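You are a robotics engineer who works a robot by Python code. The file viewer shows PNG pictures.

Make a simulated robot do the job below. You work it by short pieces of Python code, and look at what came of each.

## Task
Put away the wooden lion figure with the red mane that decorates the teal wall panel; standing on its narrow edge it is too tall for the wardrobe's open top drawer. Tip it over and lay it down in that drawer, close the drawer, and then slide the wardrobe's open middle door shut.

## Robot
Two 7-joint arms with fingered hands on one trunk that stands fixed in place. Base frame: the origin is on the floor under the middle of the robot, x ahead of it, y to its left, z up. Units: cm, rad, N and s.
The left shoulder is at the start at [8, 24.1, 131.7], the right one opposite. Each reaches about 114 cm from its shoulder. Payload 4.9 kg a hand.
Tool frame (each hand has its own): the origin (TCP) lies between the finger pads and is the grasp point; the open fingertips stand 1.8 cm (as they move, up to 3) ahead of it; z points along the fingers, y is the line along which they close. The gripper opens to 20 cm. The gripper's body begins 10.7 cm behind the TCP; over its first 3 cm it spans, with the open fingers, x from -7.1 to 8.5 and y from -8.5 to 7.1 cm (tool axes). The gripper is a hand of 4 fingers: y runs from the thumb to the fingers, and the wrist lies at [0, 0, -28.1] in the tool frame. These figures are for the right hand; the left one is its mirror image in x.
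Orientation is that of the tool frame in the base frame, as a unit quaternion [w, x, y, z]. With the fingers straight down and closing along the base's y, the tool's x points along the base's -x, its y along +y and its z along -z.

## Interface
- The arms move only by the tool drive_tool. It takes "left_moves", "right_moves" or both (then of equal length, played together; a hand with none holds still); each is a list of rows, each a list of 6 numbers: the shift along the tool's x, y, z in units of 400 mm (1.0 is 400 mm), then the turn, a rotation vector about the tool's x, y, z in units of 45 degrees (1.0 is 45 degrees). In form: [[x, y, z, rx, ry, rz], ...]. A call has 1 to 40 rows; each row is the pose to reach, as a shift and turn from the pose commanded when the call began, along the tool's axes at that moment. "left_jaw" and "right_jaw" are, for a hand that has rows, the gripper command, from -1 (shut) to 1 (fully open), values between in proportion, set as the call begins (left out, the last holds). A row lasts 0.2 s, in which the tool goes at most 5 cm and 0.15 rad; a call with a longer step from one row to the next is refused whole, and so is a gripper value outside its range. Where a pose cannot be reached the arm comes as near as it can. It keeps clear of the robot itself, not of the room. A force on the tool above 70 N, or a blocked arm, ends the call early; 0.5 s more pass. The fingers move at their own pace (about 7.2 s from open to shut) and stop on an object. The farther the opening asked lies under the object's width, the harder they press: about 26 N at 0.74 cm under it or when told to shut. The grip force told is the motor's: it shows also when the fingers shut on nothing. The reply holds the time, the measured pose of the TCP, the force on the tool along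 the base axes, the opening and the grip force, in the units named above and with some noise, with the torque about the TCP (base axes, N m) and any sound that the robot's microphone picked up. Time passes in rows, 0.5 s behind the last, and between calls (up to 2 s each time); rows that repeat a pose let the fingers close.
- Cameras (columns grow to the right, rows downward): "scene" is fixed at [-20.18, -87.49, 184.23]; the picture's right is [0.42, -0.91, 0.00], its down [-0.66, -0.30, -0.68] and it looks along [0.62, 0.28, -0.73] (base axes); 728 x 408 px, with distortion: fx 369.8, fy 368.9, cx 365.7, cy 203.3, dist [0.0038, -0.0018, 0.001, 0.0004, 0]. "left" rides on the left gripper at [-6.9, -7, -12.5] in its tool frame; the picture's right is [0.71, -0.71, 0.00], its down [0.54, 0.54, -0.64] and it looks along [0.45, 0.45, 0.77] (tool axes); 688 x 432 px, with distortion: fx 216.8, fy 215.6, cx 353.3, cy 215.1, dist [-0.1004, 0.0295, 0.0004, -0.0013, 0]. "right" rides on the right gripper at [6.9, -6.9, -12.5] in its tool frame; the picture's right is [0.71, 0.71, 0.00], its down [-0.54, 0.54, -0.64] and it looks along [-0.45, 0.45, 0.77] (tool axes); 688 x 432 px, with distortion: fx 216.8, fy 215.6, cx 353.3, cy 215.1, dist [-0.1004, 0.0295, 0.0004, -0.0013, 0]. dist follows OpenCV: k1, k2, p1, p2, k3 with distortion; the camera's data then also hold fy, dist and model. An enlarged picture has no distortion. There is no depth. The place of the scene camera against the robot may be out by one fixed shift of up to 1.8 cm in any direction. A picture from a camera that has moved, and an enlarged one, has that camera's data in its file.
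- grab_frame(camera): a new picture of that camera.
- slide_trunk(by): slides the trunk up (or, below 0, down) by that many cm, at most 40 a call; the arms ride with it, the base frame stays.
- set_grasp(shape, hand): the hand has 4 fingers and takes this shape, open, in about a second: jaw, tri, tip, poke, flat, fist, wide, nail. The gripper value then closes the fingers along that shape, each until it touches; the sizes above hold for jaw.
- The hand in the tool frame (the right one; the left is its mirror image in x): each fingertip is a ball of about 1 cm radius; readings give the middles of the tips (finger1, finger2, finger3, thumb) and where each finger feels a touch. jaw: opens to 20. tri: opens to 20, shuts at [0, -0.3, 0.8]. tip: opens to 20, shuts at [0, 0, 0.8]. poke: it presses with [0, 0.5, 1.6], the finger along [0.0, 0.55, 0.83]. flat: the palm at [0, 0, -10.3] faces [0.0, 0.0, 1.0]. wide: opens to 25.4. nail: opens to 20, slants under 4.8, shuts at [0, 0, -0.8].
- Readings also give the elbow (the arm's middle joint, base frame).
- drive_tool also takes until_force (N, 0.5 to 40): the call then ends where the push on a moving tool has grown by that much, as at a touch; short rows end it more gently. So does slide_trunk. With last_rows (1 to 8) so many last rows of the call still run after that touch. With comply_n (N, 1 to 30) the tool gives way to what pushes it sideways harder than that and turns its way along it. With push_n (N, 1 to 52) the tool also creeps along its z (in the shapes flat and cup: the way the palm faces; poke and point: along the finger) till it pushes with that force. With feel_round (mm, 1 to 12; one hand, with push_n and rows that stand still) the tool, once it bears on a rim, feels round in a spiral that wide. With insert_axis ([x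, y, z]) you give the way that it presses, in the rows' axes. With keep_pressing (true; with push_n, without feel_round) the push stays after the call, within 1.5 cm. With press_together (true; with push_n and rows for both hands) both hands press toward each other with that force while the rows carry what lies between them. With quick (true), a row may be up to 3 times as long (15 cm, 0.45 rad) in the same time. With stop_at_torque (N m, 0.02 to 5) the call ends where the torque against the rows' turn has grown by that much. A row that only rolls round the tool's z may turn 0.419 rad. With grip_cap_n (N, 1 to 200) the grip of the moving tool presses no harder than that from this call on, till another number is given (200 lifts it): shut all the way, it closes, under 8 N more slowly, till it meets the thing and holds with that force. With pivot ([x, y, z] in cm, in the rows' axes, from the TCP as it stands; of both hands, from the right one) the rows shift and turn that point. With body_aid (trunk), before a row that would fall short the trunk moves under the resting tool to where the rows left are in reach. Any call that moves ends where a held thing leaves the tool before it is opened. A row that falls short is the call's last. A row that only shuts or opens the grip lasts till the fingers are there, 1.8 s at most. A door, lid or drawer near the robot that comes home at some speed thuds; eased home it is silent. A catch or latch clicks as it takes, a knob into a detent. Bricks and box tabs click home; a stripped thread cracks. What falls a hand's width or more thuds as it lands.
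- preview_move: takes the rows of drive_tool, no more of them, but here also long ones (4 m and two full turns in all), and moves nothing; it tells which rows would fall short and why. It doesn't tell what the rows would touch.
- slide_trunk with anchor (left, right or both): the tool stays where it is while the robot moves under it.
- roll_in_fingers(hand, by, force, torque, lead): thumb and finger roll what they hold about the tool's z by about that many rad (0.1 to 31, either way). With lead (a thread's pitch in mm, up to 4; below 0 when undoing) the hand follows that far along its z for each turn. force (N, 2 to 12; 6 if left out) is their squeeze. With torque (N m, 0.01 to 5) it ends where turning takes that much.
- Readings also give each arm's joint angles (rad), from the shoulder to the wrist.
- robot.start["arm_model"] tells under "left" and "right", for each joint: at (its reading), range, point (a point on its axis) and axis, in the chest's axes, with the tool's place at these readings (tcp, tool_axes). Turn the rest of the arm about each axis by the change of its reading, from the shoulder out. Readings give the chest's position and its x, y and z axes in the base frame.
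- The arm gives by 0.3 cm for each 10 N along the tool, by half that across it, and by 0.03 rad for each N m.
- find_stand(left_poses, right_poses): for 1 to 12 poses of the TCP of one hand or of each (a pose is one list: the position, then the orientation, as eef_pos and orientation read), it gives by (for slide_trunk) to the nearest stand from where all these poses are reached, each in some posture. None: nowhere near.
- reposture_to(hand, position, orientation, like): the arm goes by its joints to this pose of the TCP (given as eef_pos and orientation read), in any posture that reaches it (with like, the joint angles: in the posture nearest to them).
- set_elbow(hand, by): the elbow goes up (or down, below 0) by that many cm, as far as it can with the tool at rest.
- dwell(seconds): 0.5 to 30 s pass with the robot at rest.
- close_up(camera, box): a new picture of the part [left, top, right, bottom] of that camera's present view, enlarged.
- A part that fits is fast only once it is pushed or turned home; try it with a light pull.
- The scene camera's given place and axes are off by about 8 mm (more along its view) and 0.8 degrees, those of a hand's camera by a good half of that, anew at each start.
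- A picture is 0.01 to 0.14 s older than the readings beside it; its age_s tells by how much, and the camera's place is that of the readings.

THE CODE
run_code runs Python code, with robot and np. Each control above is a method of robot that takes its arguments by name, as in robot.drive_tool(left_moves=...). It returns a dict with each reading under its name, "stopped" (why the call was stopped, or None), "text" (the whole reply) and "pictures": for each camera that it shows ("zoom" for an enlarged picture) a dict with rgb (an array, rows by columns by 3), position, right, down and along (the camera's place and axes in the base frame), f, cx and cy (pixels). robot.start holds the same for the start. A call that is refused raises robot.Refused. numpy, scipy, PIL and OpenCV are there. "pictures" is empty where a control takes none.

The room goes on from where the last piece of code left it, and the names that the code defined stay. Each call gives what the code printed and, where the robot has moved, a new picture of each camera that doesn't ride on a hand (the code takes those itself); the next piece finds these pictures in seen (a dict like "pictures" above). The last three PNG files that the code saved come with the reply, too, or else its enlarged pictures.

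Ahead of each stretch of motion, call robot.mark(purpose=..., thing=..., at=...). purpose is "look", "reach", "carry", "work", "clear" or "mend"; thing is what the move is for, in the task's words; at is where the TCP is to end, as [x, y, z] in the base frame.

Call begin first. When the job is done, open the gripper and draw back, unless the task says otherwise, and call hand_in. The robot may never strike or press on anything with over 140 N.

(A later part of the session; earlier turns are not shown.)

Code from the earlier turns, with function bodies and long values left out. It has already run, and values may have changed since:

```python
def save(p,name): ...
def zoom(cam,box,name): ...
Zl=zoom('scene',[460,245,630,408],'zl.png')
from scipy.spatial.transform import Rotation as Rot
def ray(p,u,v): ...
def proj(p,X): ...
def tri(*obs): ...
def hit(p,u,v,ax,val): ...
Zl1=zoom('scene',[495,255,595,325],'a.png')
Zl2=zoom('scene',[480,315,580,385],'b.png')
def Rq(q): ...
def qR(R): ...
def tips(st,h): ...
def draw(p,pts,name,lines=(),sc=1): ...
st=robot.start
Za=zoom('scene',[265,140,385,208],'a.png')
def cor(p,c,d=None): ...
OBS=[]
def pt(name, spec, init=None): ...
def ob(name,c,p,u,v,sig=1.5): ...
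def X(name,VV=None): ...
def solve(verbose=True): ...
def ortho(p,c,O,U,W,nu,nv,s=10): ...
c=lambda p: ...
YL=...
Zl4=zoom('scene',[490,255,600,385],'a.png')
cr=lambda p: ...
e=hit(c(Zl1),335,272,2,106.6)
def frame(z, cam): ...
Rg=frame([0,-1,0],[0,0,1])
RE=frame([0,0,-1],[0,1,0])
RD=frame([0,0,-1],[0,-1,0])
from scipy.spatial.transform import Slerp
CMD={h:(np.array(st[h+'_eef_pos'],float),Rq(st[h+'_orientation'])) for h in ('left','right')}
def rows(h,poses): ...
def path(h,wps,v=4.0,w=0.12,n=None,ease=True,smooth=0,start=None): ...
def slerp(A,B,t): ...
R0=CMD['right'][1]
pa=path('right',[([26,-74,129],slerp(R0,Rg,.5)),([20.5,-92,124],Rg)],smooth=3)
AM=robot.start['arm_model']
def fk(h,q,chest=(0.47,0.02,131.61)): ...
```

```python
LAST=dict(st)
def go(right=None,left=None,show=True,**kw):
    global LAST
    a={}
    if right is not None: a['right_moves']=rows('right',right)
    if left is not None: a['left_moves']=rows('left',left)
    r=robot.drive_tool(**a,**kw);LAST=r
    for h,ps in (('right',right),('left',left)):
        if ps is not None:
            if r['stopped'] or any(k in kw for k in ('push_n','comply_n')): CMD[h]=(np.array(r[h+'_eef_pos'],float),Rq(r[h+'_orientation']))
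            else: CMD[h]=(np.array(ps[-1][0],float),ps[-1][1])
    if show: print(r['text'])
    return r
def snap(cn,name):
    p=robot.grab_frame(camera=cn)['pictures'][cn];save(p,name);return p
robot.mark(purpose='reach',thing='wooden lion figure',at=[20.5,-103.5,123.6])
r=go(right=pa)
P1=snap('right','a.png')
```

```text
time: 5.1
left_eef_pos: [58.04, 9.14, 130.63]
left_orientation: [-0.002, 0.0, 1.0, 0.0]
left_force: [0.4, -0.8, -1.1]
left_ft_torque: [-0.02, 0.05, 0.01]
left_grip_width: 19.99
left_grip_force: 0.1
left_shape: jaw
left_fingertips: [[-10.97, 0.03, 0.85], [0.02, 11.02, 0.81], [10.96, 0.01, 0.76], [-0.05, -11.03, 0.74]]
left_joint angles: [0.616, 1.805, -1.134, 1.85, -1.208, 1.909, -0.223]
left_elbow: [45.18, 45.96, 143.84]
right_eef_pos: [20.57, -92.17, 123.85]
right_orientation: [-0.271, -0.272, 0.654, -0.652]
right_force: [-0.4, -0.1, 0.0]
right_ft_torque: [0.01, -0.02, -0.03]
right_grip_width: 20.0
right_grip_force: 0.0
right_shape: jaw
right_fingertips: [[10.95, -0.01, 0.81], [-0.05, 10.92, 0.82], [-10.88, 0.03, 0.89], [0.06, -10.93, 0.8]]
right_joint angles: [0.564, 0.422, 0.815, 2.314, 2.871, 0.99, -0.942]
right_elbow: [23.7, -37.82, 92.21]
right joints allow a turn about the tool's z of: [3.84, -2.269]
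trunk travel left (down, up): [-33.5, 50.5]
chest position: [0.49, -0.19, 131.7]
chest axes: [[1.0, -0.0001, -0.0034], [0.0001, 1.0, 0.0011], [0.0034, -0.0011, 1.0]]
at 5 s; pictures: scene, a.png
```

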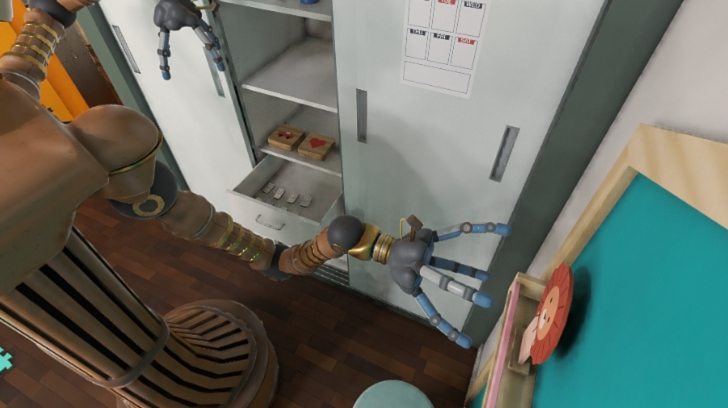

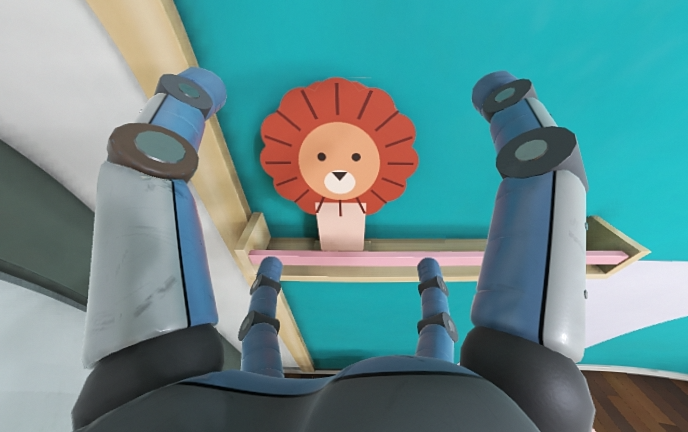

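```python
ST1=LAST
H1=zoom('right',[245,65,435,265],'a.png')
Zs1=zoom('scene',[440,215,640,360],'b.png');T1=tips(ST1,'right');draw(c(Zs1),T1,'b.png',sc=2);print(proj(c(Zs1),T1))
Zs2=zoom('scene',[490,280,610,348],'c.png')
draw(H1,[],'a.png',sc=2)
```

```text
a.png 2.04 times; it has an f, cx and cy of its own (433, 688, 3) 441.6 372.7 328.1
b.png 2.81 times; it has an f, cx and cy of its own (409, 728, 3) 1040.6 -125.3 -32.4
[[221.23 247.69]
 [164.56 361.77]
 [217.46 177.96]
 [273.94  47.75]]
c.png 6.00 times; it has an f, cx and cy of its own (409, 728, 3) 2218.0 -738.7 -459.2
at 5 s; pictures: b.png, c.png, a.png
```

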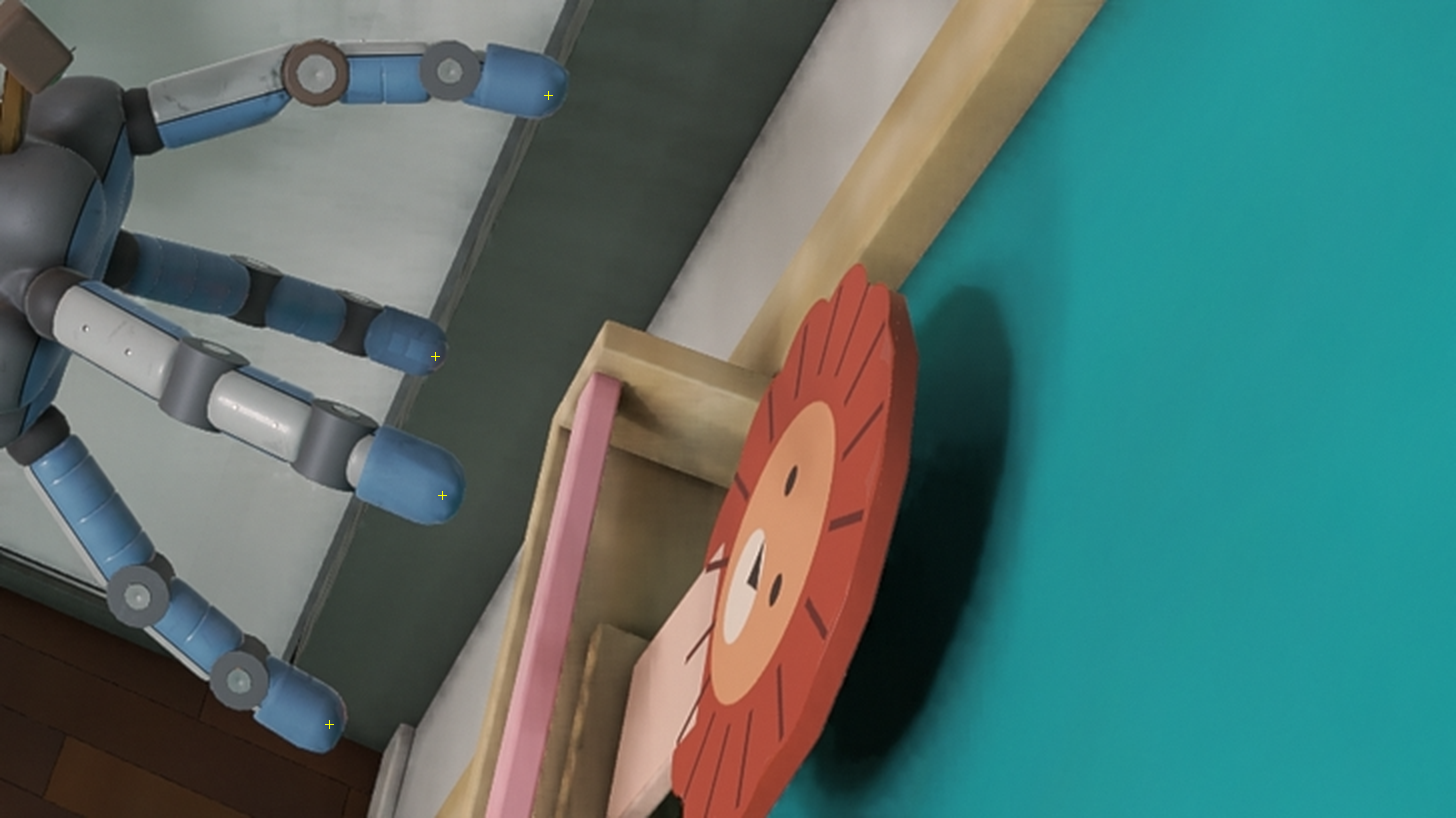

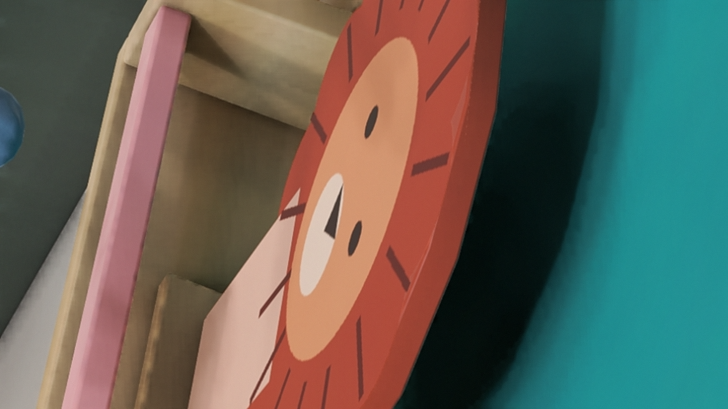

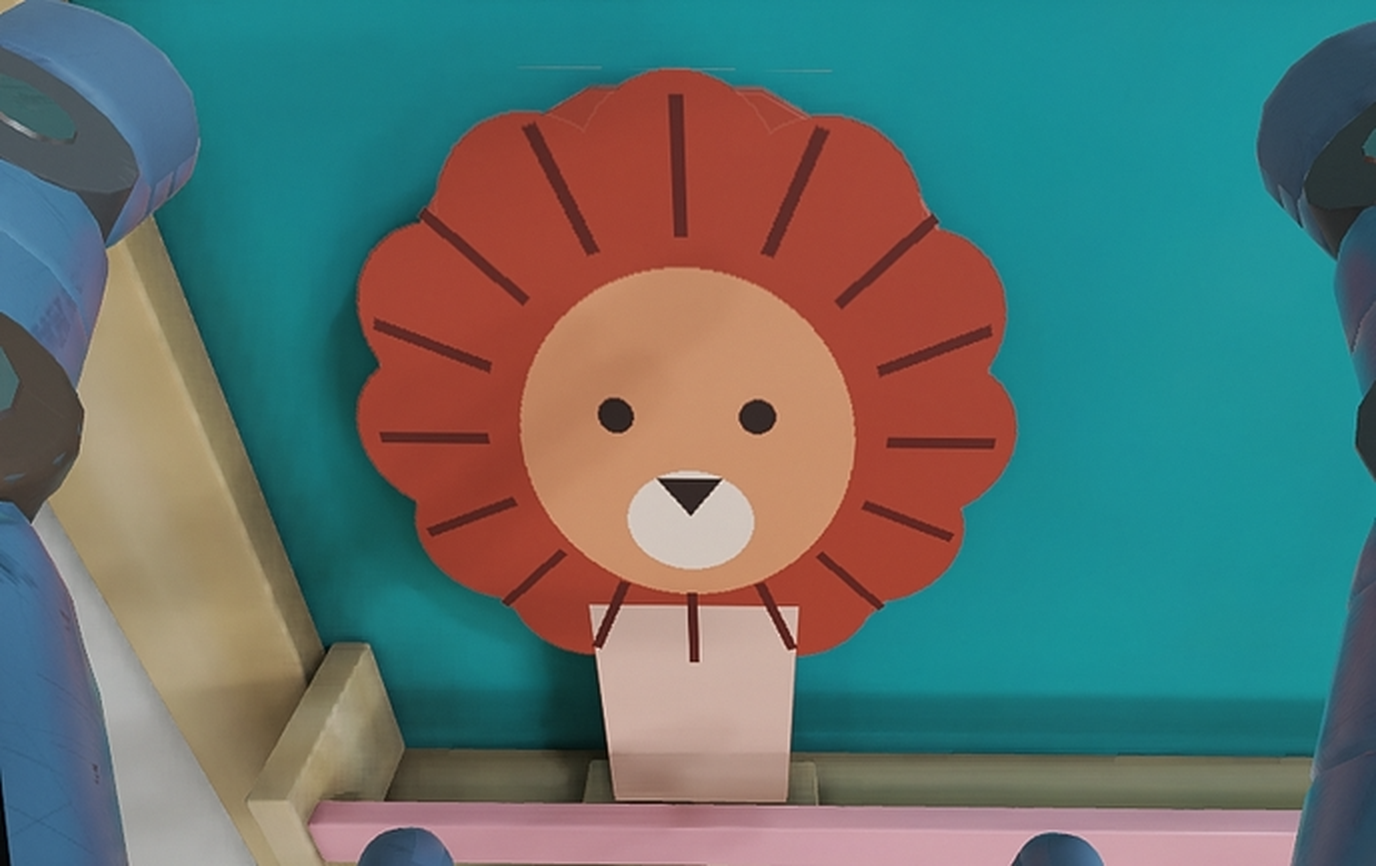

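```python
h2=lambda u,v:((u+.5)/2-.5,(v+.5)/2-.5)
for n,i,u,v in [('r1f1',0,432,487),('r1f2',1,319,721),('r1f3',2,425,348),('r1th',3,542,88)]:
    pt(n,list(T1[i]));ob(n,'scene',Zs1,*h2(u,v),2.5)
def both(n,spec,init,s,h,ps=None,sig=1.0):
    pt(n,spec,init);ob(n,'scene',ps or Zs2,*s,sig*1.5);ob(n,'right',H1,*h2(*h),sig)
both('eyeA',[None]*3,[22,-103,124],(371,122),(616,415))
both('eyeB',[None]*3,[18,-103,124],(354.5,238),(757,416))
both('nose',[None]*3,[20,-103,121],(324,230),(690,516))
both('mtop',[None]*3,[20,-103,132],(448,159),(675,94))
both('mtop2',[None]*3,[20,-103,129],(413,169),(680,237))
both('mbot',[None]*3,[20,-103,115],(259,314),(694,662))
both('bodyTA',[None]*3,[24,-103,117],(299,188),(589,604))
both('bodyA',[None]*3,[24,-103,107],(326,108),(614,799),Zl2)
both('bodyB',[None]*3,[17,-103,107],(294,281),(787,802),Zl2)
both('side',[None]*3,[35,-99,112],(211,98),(247,799),Zl1)
both('rail',[None]*3,[34,-100,111],(224,160),(322,799),Zl1)
both('footB',[None]*3,[16,-105,108],(355,346),(815,763),Zl2)
solve()
yl=np.mean([X(n)[1] for n in ['bodyA','bodyB','bodyTA']]);print(yl)
ortho(H1,'right',[35,yl,140],[-1,0,0],[0,0,-1],30,38,s=24).save('a.png')
```

```text
scene [-0.54 -0.6  -0.02] [ 0.41 -0.29 -0.39]
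left [-0.04 -0.1  -0.03] [-0.12 -0.11  0.01]
right [-0.12  0.04  0.3 ] [ 0.64 -0.26  1.06]
rf1 [ 18.98 -54.3  132.41] sd [0 0 0] res [2.85]
rf2 [ 29.92 -43.41 132.41] sd [0 0 0] res [3.69]
rth [ 29.87 -65.22 132.44] sd [0 0 0] res [5.38]
lf3 [ 47.1    9.24 129.81] sd [0 0 0] res [4.4]
ftl [52.87 12.27 74.48] sd [0.36 0.46 0.54] res [0.34 0.68 2.74]
ftr [ 52.73 -32.4   74.48] sd [0.39 0.29 0.54] res [0.61 1.1 ]
fbr [ 52.73 -32.4   52.  ] sd [0.39 0.29 0.79] res [0.67 1.54]
d1 [72.19  6.7  61.12] sd [0.47 0.48 0.66] res [0.76 0.55 0.69]
d2 [71.11  0.17 61.12] sd [0.46 0.44 0.66] res [0.93 0.75 0.77]
d4 [ 72.12 -13.77  61.12] sd [0.51 0.42 0.66] res [0.12 0.22]
d3 [71.39 -6.92 61.12] sd [0.48 0.41 0.66] res [0.47 1.05]
shl [80.24 14.24 76.24] sd [0.5  0.51 0.71] res [1.14 0.5  1.55]
r1f1 [ 12.86 -93.01 131.62] sd [0 0 0] res [2.37]
r1f2 [ 12.86 -92.97 116.11] sd [0 0 0] res [3.89]
r1f3 [ 28.22 -93.03 116.11] sd [0 0 0] res [1.95]
r1th [ 28.28 -92.99 131.6 ] sd [0 0 0] res [3.02]
eyeA [  23.82 -104.41  122.17] sd [0.25 0.15 0.3 ] res [4.14 4.18]
eyeB [  19.74 -104.41  122.15] sd [0.22 0.15 0.31] res [3.43 4.02]
nose [  21.76 -104.4   118.82] sd [0.23 0.16 0.33] res [2.68 2.85]
mtop [  21.17 -104.12  129.95] sd [0.35 0.14 0.26] res [93.57  6.27]
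mtop2 [  19.96 -104.47  126.77] sd [0.28 0.15 0.28] res [ 7.04 30.58]
mbot [  21.76 -104.38  112.71] sd [0.23 0.16 0.35] res [0.36 0.35]
bodyTA [  25.21 -104.34  115.37] sd [0.25 0.16 0.34] res [0.89 0.8 ]
bodyA [  25.22 -104.44  105.  ] sd [0.28 0.19 0.43] res [2.04 2.34]
bodyB [  18.18 -104.42  104.96] sd [0.22 0.17 0.39] res [0.39 0.4 ]
side [ 36.55 -99.87 110.6 ] sd [0.36 0.17 0.43] res [0.01 0.01]
rail [  34.91 -101.04  109.22] sd [0.34 0.17 0.43] res [0.02 0.01]
footB [  16.88 -106.77  104.79] sd [0.22 0.19 0.39] res [0.16 0.17]
-104.40063626495856
at 5 s; pictures: a.png
```

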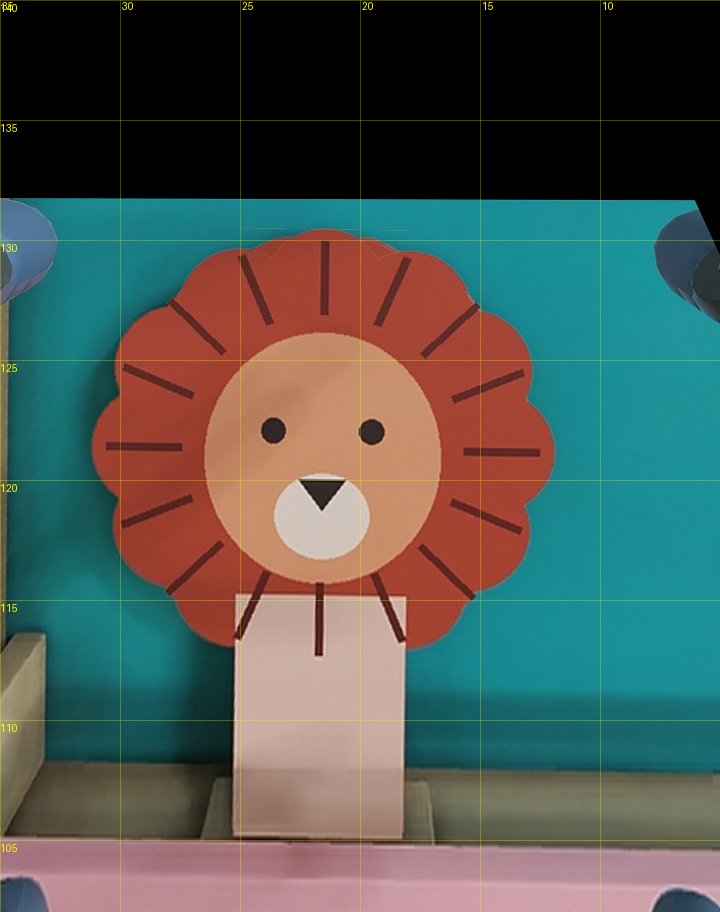

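```python
OBS[:]=[o for o in OBS if o[0] not in ('mtop','mtop2')]
both('mtop',[None]*3,[20,-103,132],(448,159),(824,129))
both('mtop2',[None]*3,[20,-103,129],(413,169),(767,255))
both('mtop3',[None]*3,[20,-103,132],(469,40),(675,94))
both('mtop4',[None]*3,[20,-103,129],(427,97),(680,237))
solve()
yl=np.mean([X(n)[1] for n in ['bodyA','bodyB','bodyTA']]);print(yl)
ortho(H1,'right',[35,yl,135],[-1,0,0],[0,0,-1],30,33,s=24).save('a.png')
for u,v in [(421,220),(938,229),(503,604),(884,605),(677,68),(357,415),(1016,425)]: print(hit(cr(H1),*h2(u,v),1,yl))
print('ledge back',tri((cr(H1),*h2(820,753)),(c(Zl2),399,345)))
```

```text
scene [-0.02 -0.44 -0.21] [ 0.21  0.42 -0.33]
left [ 0.14 -0.06  0.  ] [-0.06 -0.19 -0.12]
right [-0.26  0.18 -0.41] [ 0.05 -0.    0.53]
rf1 [ 18.98 -54.3  132.41] sd [0 0 0] res [3.75]
rf2 [ 29.92 -43.41 132.41] sd [0 0 0] res [2.96]
rth [ 29.87 -65.22 132.44] sd [0 0 0] res [5.56]
lf3 [ 47.1    9.24 129.81] sd [0 0 0] res [1.86]
ftl [53.11 11.87 75.05] sd [0.35 0.45 0.52] res [0.66 0.36 1.91]
ftr [ 53.11 -32.67  75.05] sd [0.37 0.29 0.52] res [0.44 0.47]
fbr [ 53.11 -32.67  52.87] sd [0.37 0.29 0.76] res [0.88 0.75]
d1 [72.31  6.26 62.09] sd [0.46 0.46 0.63] res [0.17 0.31 1.15]
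d2 [71.25 -0.21 62.09] sd [0.45 0.42 0.63] res [0.28 0.38 1.18]
d4 [ 72.34 -14.11  62.09] sd [0.5  0.41 0.63] res [0.12 0.24]
d3 [71.5  -7.2  62.09] sd [0.47 0.4  0.63] res [0.49 1.14]
shl [80.17 13.73 77.27] sd [0.49 0.49 0.68] res [1.35 0.34 1.11]
r1f1 [ 12.86 -93.01 131.62] sd [0 0 0] res [1.6]
r1f2 [ 12.86 -92.97 116.11] sd [0 0 0] res [2.88]
r1f3 [ 28.22 -93.03 116.11] sd [0 0 0] res [2.6]
r1th [ 28.28 -92.99 131.6 ] sd [0 0 0] res [2.76]
eyeA [  24.33 -104.52  121.78] sd [0.19 0.14 0.26] res [0.24 0.2 ]
eyeB [  20.14 -104.51  121.79] sd [0.18 0.14 0.26] res [0.21 0.18]
nose [  22.26 -104.53  118.33] sd [0.19 0.15 0.27] res [0.12 0.11]
mtop [  18.65 -104.52  129.26] sd [0.17 0.13 0.22] res [0.48 0.37]
mtop2 [  19.98 -104.53  126.35] sd [0.17 0.13 0.24] res [0.74 0.6 ]
mbot [  22.3  -104.52  112.08] sd [0.19 0.16 0.3 ] res [0.21 0.21]
bodyTA [  25.86 -104.5   114.7 ] sd [0.21 0.16 0.29] res [0.8  0.74]
bodyA [  25.91 -104.59  104.18] sd [0.23 0.18 0.36] res [0.98 1.01]
bodyB [  18.64 -104.49  104.38] sd [0.19 0.17 0.35] res [0.94 1.01]
side [  37.8  -100.08  109.39] sd [0.3  0.17 0.37] res [0.65 0.47]
rail [  36.04 -101.25  108.06] sd [0.28 0.17 0.37] res [0.04 0.03]
footB [  17.32 -106.85  104.27] sd [0.19 0.18 0.35] res [0.85 0.98]
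mtop3 [  22.22 -104.51  129.94] sd [0.18 0.13 0.22] res [0.34 0.24]
mtop4 [  22.24 -104.56  126.75] sd [0.18 0.13 0.23] res [0.12 0.09]
-104.52780014701513
[  28.92 -104.53  127.11]
[  15.53 -104.53  127.01]
[  28.91 -104.53  114.69]
[  15.59 -104.53  114.8 ]
[  22.16 -104.53  130.46]
[  32.07 -104.53  121.7 ]
[  12.38 -104.53  121.58]
ledge back (array([  17.39, -107.79,  104.48]), array([0.6, 0.6]))
at 5 s; pictures: a.png
```

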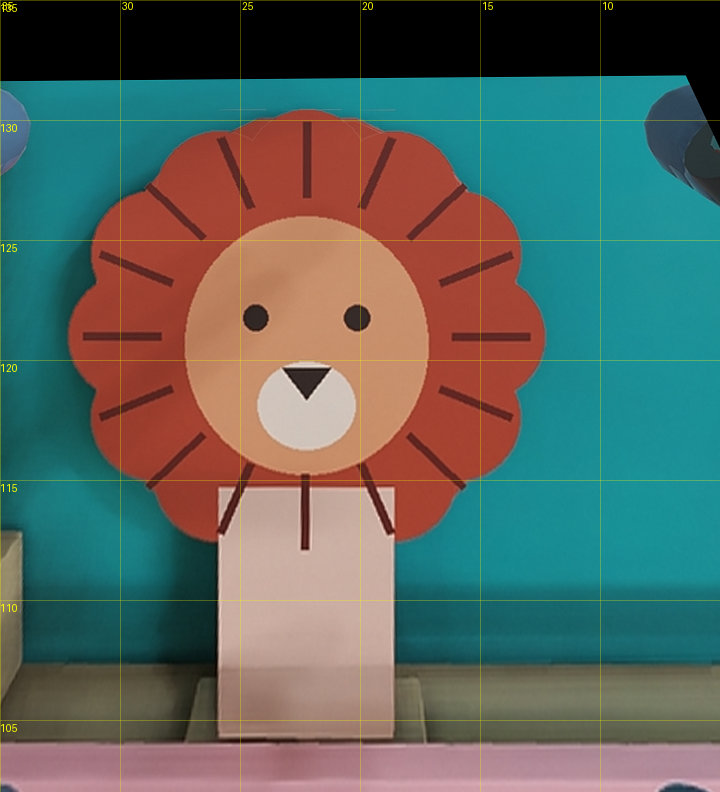

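```python
robot.mark(purpose='reach',thing='wooden lion figure',at=[22.2,-104.9,121.0])
def brief(r,h='right'):
    print({k.replace(h+'_',''):v for k,v in r.items() if (k.startswith(h) or k in('time','stopped') or not (k.startswith('left') or k.startswith('right') or k in ('text','pictures','chest axes','trunk travel left (down, up)')))})
r=robot.set_grasp(shape='wide',hand='right');brief(r)
r=go(right=path('right',[([22.2,-101.8,121.0],Rg)],v=3),right_jaw=0.72,show=False);brief(r)
P2=snap('right','a.png');ST2=LAST
Zs3=zoom('scene',[460,235,660,385],'b.png');draw(c(Zs3),tips(LAST,'right'),'b.png',sc=1.5)
draw(cr(P2),np.vstack([tips(LAST,'right')]+[X(n) for n in ['eyeA','eyeB','nose','mtop3','mbot','bodyA','bodyB']]),'a.png',sc=2)
```

```text
{'stopped': None, 'time': 6.0, 'eef_pos': [20.59, -92.13, 123.82], 'orientation': [-0.27, -0.272, 0.653, -0.653], 'force': [-0.3, -0.1, 0.2], 'ft_torque': [0.0, -0.02, 0.02], 'grip_width': 25.09, 'grip_force': 0.1, 'shape': 'wide', 'fingertips': [[13.76, 0.0, -0.8], [0.01, 13.7, -0.85], [-13.83, -0.01, -0.94], [-0.07, -13.61, -1.18]], 'joint angles': [0.564, 0.421, 0.817, 2.316, 2.873, 0.988, -0.942], 'elbow': [23.7, -37.82, 92.21], 'chest position': [0.5, -0.18, 131.7]}
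{'stopped': None, 'time': 8.0, 'eef_pos': [22.2, -101.81, 121.0], 'orientation': [-0.27, -0.272, 0.653, -0.653], 'force': [0.1, -0.2, 0.0], 'ft_torque': [0.0, 0.01, -0.03], 'grip_width': 21.71, 'grip_force': 0.1, 'shape': 'wide', 'fingertips': [[11.95, 0.1, 0.35], [0.02, 11.77, 0.26], [-11.86, -0.01, 0.31], [0.01, -11.83, 0.37]], 'joint angles': [0.747, 0.494, 0.679, 2.035, 2.871, 0.819, -0.904], 'elbow': [23.91, -42.41, 93.8], "right joints allow a turn about the tool's z of": [3.84, -2.443], 'chest position': [0.45, -0.21, 131.63]}
b.png 2.72 times; it has an f, cx and cy of its own (409, 728, 3) 1006.4 -163.4 -85.8
at 8 s; pictures: scene, b.png, a.png
```

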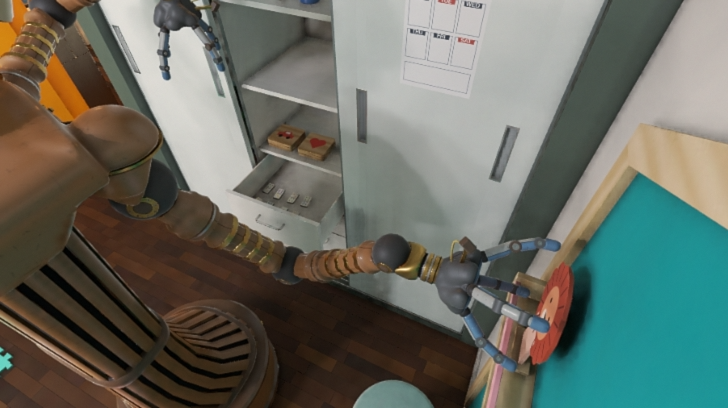

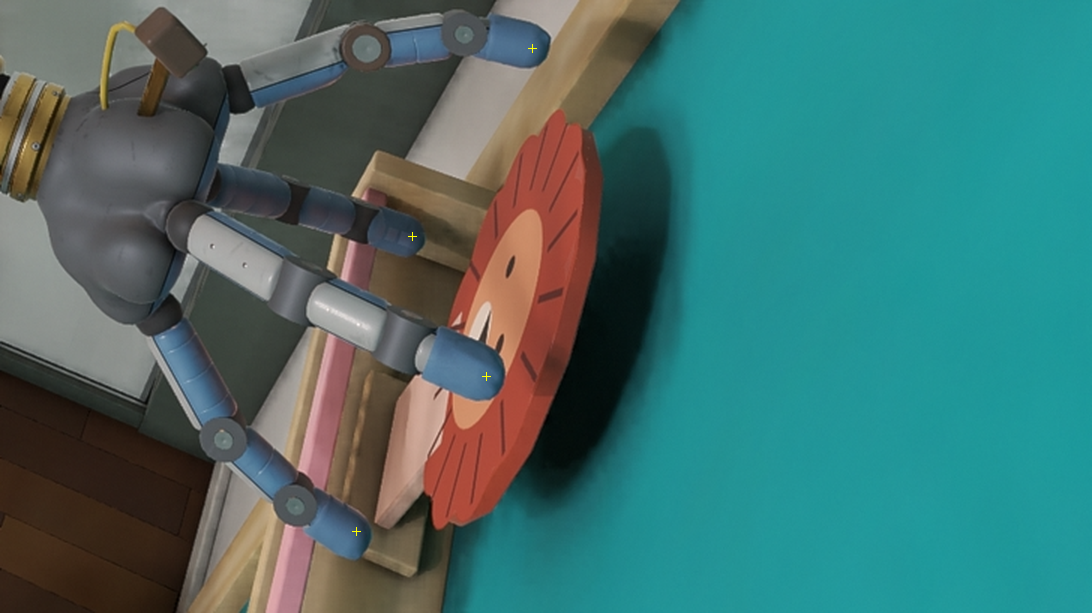

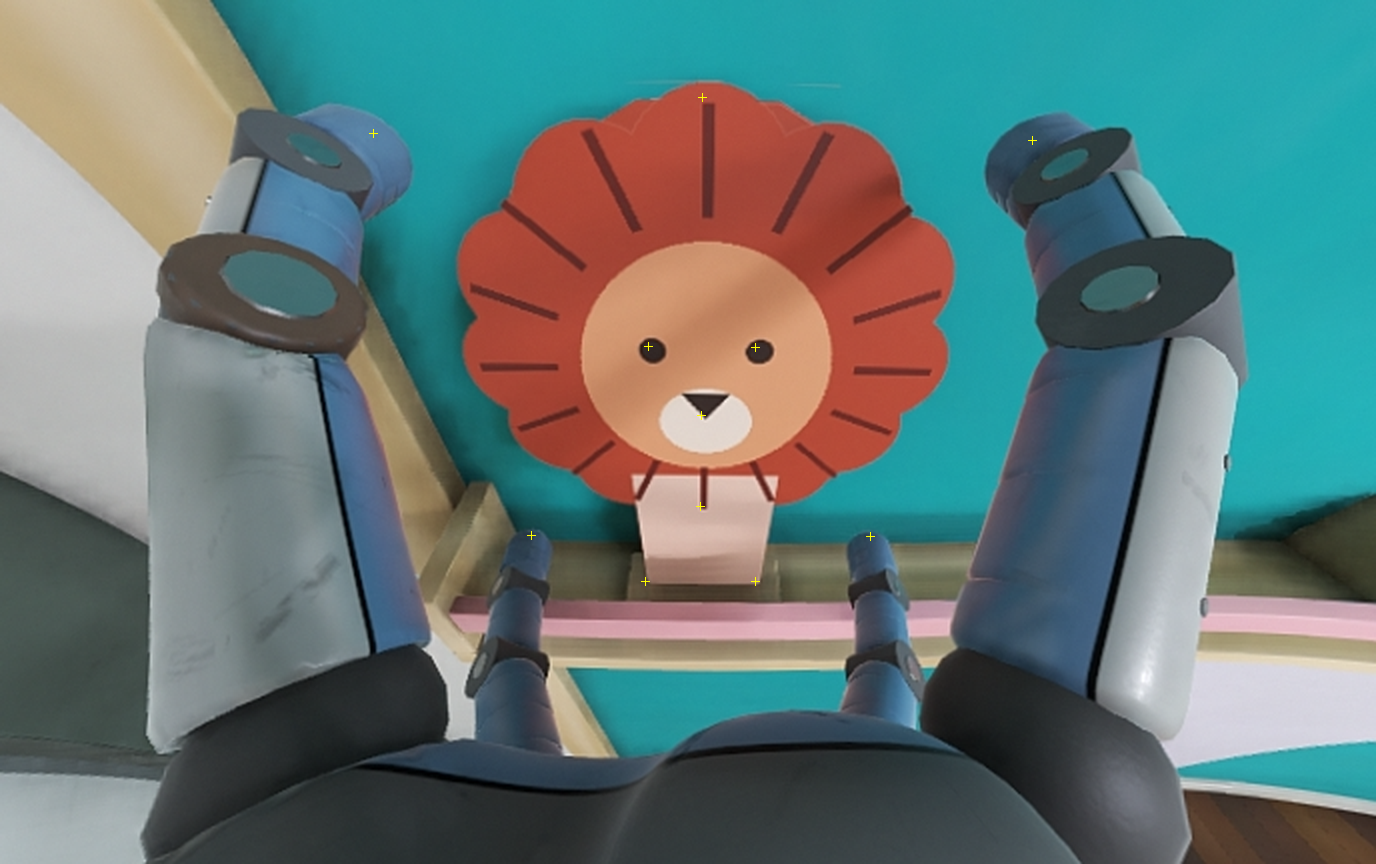

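```python
for n,u,v in [('eyeA',652,350.5),('eyeB',759.5,352),('nose',705,418),('mtop3',708,103),('mtop4',707.5,217),('mbot',703,509),('bodyA',648,583),('bodyB',758,583),('bodyTA',632,475)]:
    ob(n,'right',P2,*h2(u,v),0.7)
solve(False)
print([X(n) for n in ['eyeA','eyeB','mtop3','mbot','bodyA','bodyB']])
cen=(X('mtop3')+X('mbot'))/2;print(cen)
assert np.linalg.norm(cen-[22.2,-104.5,121])<0.7
G=cen+[0,-0.6,0]
robot.mark(purpose='reach',thing='wooden lion figure',at=list(G))
r=go(right=path('right',[(G,Rg)],v=1.5),show=False);brief(r)
if np.linalg.norm(r['right_force'])<3:
    r=go(right=[(G,Rg)],right_jaw=0.2,grip_cap_n=14,show=False);brief(r)
P3=snap('right','a.png')
Zs3=zoom('scene',[460,235,660,385],'b.png')
```

```text
scene [ 0.16 -0.74 -0.22] [ 0.64  0.65 -0.15]
left [-0.01 -0.04  0.01] [-0.04 -0.03 -0.03]
right [-0.66  0.62 -0.21] [-0.2  -0.29  0.61]
[array([  24.27, -104.36,  121.91]), array([  20.13, -104.37,  121.89]), array([  22.21, -104.43,  129.93]), array([  22.25, -104.32,  112.34]), array([  25.79, -104.32,  104.59]), array([  18.62, -104.27,  104.7 ])]
[  22.23 -104.37  121.13]
{'stopped': None, 'time': 9.3, 'eef_pos': [22.15, -104.84, 120.94], 'orientation': [-0.27, -0.272, 0.653, -0.653], 'force': [0.1, -0.1, 0.1], 'ft_torque': [-0.02, 0.03, -0.02], 'grip_width': 21.71, 'grip_force': 0.1, 'shape': 'wide', 'fingertips': [[11.95, 0.1, 0.35], [0.02, 11.77, 0.26], [-11.86, -0.01, 0.31], [0.01, -11.83, 0.37]], 'joint angles': [0.853, 0.525, 0.581, 1.948, 2.871, 0.792, -0.874], 'elbow': [23.04, -44.57, 94.64], "right joints allow a turn about the tool's z of": [3.84, -2.793], 'chest position': [0.45, -0.23, 131.66]}
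{'stopped': None, 'time': 11.0, 'eef_pos': [22.09, -104.83, 120.97], 'orientation': [0.27, 0.273, -0.653, 0.653], 'force': [-0.4, -0.2, 0.5], 'mean force': [-0.26, -0.06, 0.39], 'ft_torque': [-0.02, 0.08, 0.01], 'grip_width': 17.47, 'grip_force': 13.4, 'shape': 'wide', 'fingertips': [[9.91, -0.01, 0.8], [-0.07, 9.25, 0.85], [-9.39, -0.09, 0.81], [-0.02, -10.04, 0.89]], 'touch': [[9.31, -0.1, 0.19], [-0.02, 8.71, 0.21], [-8.75, 0.02, 0.58], [0.05, -9.44, 0.02]], 'joint angles': [0.853, 0.524, 0.581, 1.948, 2.871, 0.789, -0.876], 'elbow': [23.04, -44.57, 94.64], "right joints allow a turn about the tool's z of": [3.84, -2.793], 'chest position': [0.45, -0.22, 131.66]}
b.png 2.72 times; it has an f, cx and cy of its own (409, 728, 3) 1006.4 -163.4 -85.8
at 11 s; pictures: scene, a.png, b.png
```

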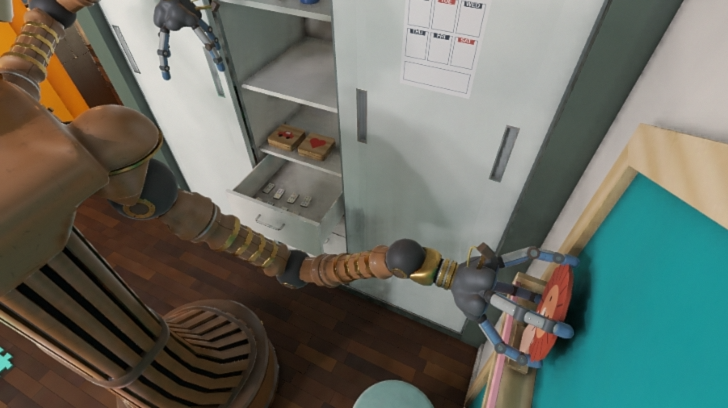

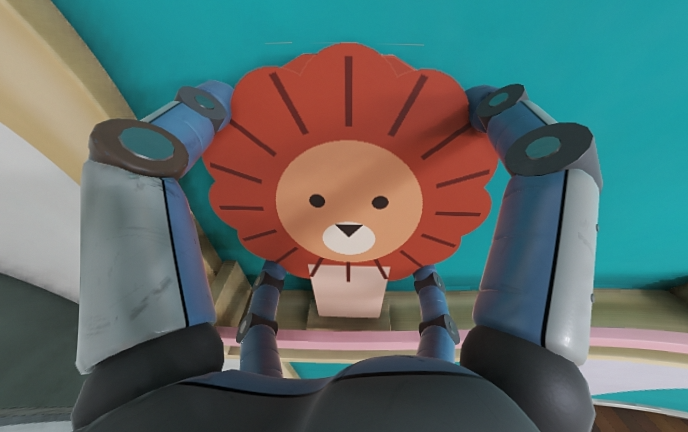

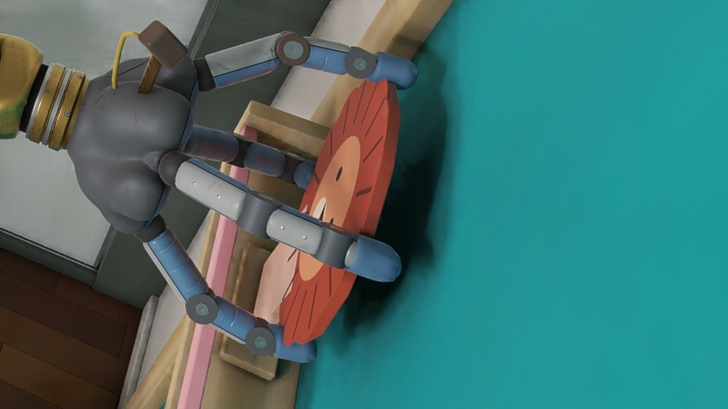

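```python
robot.mark(purpose='carry',thing='wooden lion figure',at=[67.5,-12,63.5])
r=go(right=path('right',[(G+[0,0.4,8],Rg)],v=1.8),show=False);brief(r)
P4=snap('right','a.png');ST4=LAST
Zs4=zoom('scene',[460,225,680,385],'b.png')
```

```text
{'stopped': None, 'time': 12.9, 'eef_pos': [22.15, -104.43, 129.03], 'orientation': [-0.271, -0.272, 0.654, -0.652], 'force': [-0.2, -0.2, -0.8], 'ft_torque': [-0.01, -0.02, 0.04], 'grip_width': 17.47, 'grip_force': 14.2, 'shape': 'wide', 'fingertips': [[9.78, -0.09, 0.86], [-0.04, 9.31, 0.82], [-9.54, -0.08, 0.87], [-0.02, -10.04, 0.89]], 'touch': [[9.19, -0.17, 0.19], [-0.13, 8.73, 0.1], [-8.77, 0.0, 0.54], [0.19, -9.28, -0.1]], 'joint angles': [0.888, 0.656, 0.538, 1.988, 2.859, 0.944, -0.941], 'elbow': [25.1, -48.78, 98.45], "right joints allow a turn about the tool's z of": [4.014, -2.793], 'chest position': [0.46, -0.26, 131.66]}
b.png 2.55 times; it has an f, cx and cy of its own (409, 728, 3) 943.0 -155.6 -54.7
at 13 s; pictures: scene, a.png, b.png
```

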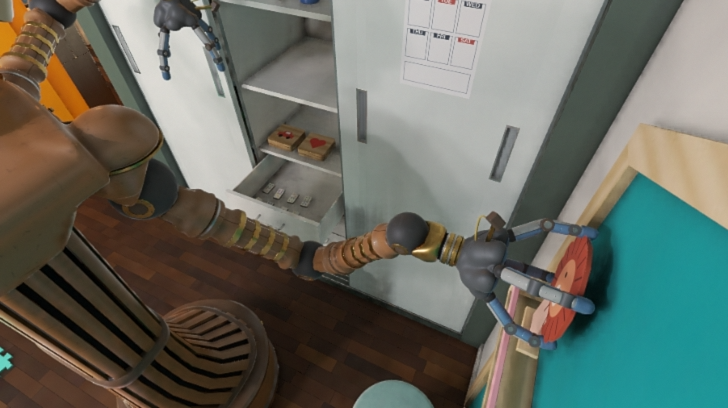

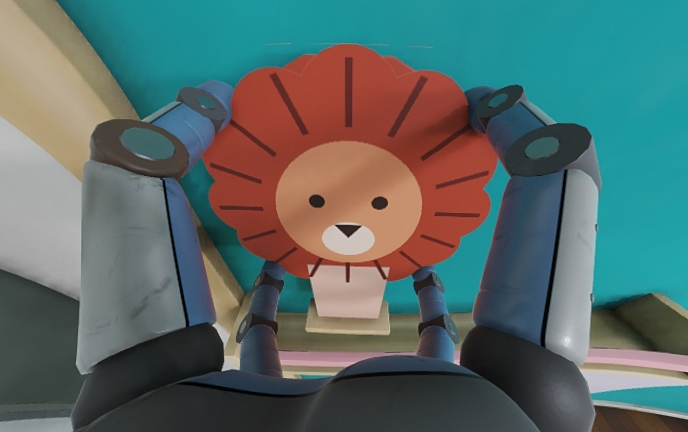

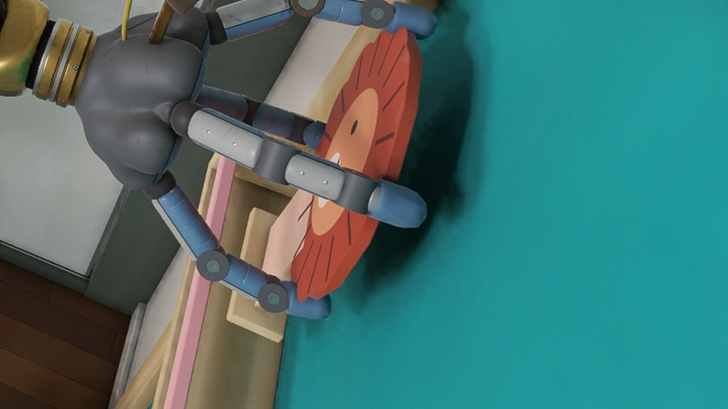

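```python
def Rc(az,tilt):
    a=np.radians(az);t=np.radians(tilt);h=np.array([np.cos(a),np.sin(a),0]);u=np.array([0,0,1.])
    return frame(h*np.cos(t)-u*np.sin(t),h*np.sin(t)+u*np.cos(t))
wp=[([24,-92,129],Rc(-88,10)),([34,-73,111],Rc(-62,55)),([46,-50,95],Rc(-15,85)),([57,-23,87],Rc(58,90)),([67,-11,84],Rc(90,90)),([67.8,-10.8,80],Rc(90,90))]
pc=path('right',wp,v=4.2,w=.12,smooth=2.5)
print(len(pc))
for p,R in pc[::2]:
    cam=(R[:,0]-R[:,1])/2**.5
    print(p,'foot',p-17.8*cam,'top',p+9.5*cam,'wrist',p-28.1*R[:,2])
print(robot.preview_move(right_moves=rows('right',pc[:39]+[([67.8,-10.8,63],RE)]))['text'])
```

```text
37
[  22.42 -103.2   129.12] foot [  22.42 -102.87  111.32] top [  22.43 -103.38  138.62] wrist [ 22.32 -75.11 129.65]
[ 23.51 -96.55 128.67] foot [ 23.36 -94.39 111.01] top [ 23.59 -97.7  138.1 ] wrist [ 22.69 -68.67 132.09]
[ 25.5  -90.07 125.98] foot [ 24.53 -85.1  108.92] top [ 26.03 -92.73 135.09] wrist [ 22.88 -63.25 133.95]
[ 27.93 -84.54 121.93] foot [ 25.53 -76.61 106.17] top [ 29.21 -88.77 130.34] wrist [ 23.24 -60.08 134.95]
[ 30.58 -79.5  117.16] foot [ 26.31 -68.95 103.47] top [ 32.86 -85.13 124.46] wrist [ 24.15 -58.83 135.08]
[ 33.3  -74.32 112.56] foot [ 26.69 -62.26 101.26] top [ 36.83 -80.75 118.6 ] wrist [ 25.85 -58.07 134.25]
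[ 36.14 -68.9  108.26] foot [ 26.68 -56.77  99.3 ] top [ 41.18 -75.38 113.04] wrist [ 28.48 -56.95 132.51]
[ 39.08 -63.27 104.23] foot [ 26.63 -52.49  97.46] top [ 45.72 -69.02 107.84] wrist [ 32.08 -55.06 130.18]
[ 42.05 -57.57 100.27] foot [ 27.09 -49.05  95.74] top [ 50.03 -62.12 102.68] wrist [ 36.54 -52.82 127.41]
[ 44.83 -52.01  96.81] foot [ 28.1  -46.55  94.14] top [ 53.76 -54.93  98.23] wrist [ 41.09 -49.93 124.58]
[ 47.29 -46.68  94.23] foot [ 29.64 -44.95  92.68] top [ 56.71 -47.59  95.06] wrist [ 44.9  -46.07 122.22]
[ 49.44 -41.56  92.5 ] foot [ 31.84 -43.99  91.41] top [ 58.83 -40.27  93.08] wrist [ 47.69 -41.45 120.55]
[ 51.5  -36.51  91.  ] foot [ 34.95 -43.03  90.23] top [ 60.33 -33.03  91.42] wrist [ 50.21 -36.58 119.07]
[ 53.55 -31.46  89.51] foot [ 39.01 -41.7   89.04] top [ 61.32 -25.99  89.76] wrist [ 52.75 -31.6  117.59]
[ 55.82 -26.4   88.03] foot [ 44.1  -39.79  87.83] top [ 62.08 -19.25  88.14] wrist [ 55.46 -26.51 116.13]
[ 58.85 -21.31  86.63] foot [ 50.62 -37.09  86.58] top [ 63.24 -12.88  86.65] wrist [ 58.76 -21.35 114.73]
[ 62.6  -16.32  85.11] foot [ 58.23 -33.58  85.11] top [64.93 -7.11 85.11] wrist [ 62.6  -16.32 113.21]
[ 66.6  -11.69  83.09] foot [ 65.98 -29.48  83.09] top [66.93 -2.2  83.09] wrist [ 66.6  -11.69 111.19]
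[ 67.8 -10.8  80. ] foot [ 67.8 -28.6  80. ] top [67.8 -1.3 80. ] wrist [ 67.8 -10.8 108.1]
every row is in reach
right fingertips at the last pose, as now bent (base frame): [[74.7, -3.6, 62.3], [74.3, -17.2, 62.3], [61.0, -17.2, 62.3], [60.6, -3.4, 62.2]]
at 13 s; pictures: scene
```

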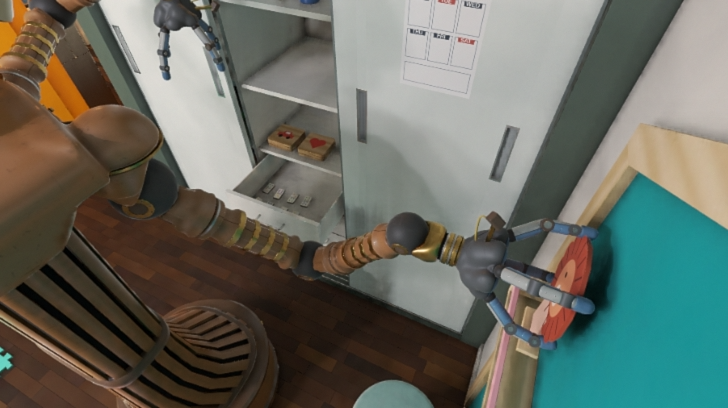

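```python
robot.mark(purpose='carry',thing='wooden lion figure',at=[67.8,-10.8,63.0])
r=go(right=pc,show=False);brief(r)
P5=snap('right','a.png');ST5=LAST
draw(P5,[],'a.png',sc=2)
Zs5=zoom('scene',[210,110,380,270],'b.png');draw(c(Zs5),tips(LAST,'right'),'b.png',sc=2)
```

```text
{'stopped': None, 'time': 21.6, 'eef_pos': [67.91, -10.66, 80.09], 'orientation': [-0.001, 0.925, 0.381, 0.001], 'force': [-0.3, 0.2, -1.4], 'ft_torque': [0.03, -0.03, 0.03], 'grip_width': 17.45, 'grip_force': 14.4, 'shape': 'wide', 'fingertips': [[9.74, -0.09, 0.82], [-0.07, 9.19, 0.81], [-9.54, -0.08, 0.87], [-0.02, -10.04, 0.89]], 'touch': [[9.2, -0.12, 0.15], [-0.2, 8.71, 0.12], [-8.73, 0.02, 0.57], [0.14, -9.41, -0.13]], 'joint angles': [-1.068, 1.073, 1.599, 1.63, 2.073, 1.571, -2.92], 'elbow': [30.47, 8.09, 110.36], "right joints allow a turn about the tool's z of": [5.934, -0.524], 'chest position': [0.65, 0.09, 131.79]}
b.png 2.55 times; it has an f, cx and cy of its own (409, 728, 3) 942.1 544.1 238.3
at 22 s; pictures: scene, a.png, b.png
```

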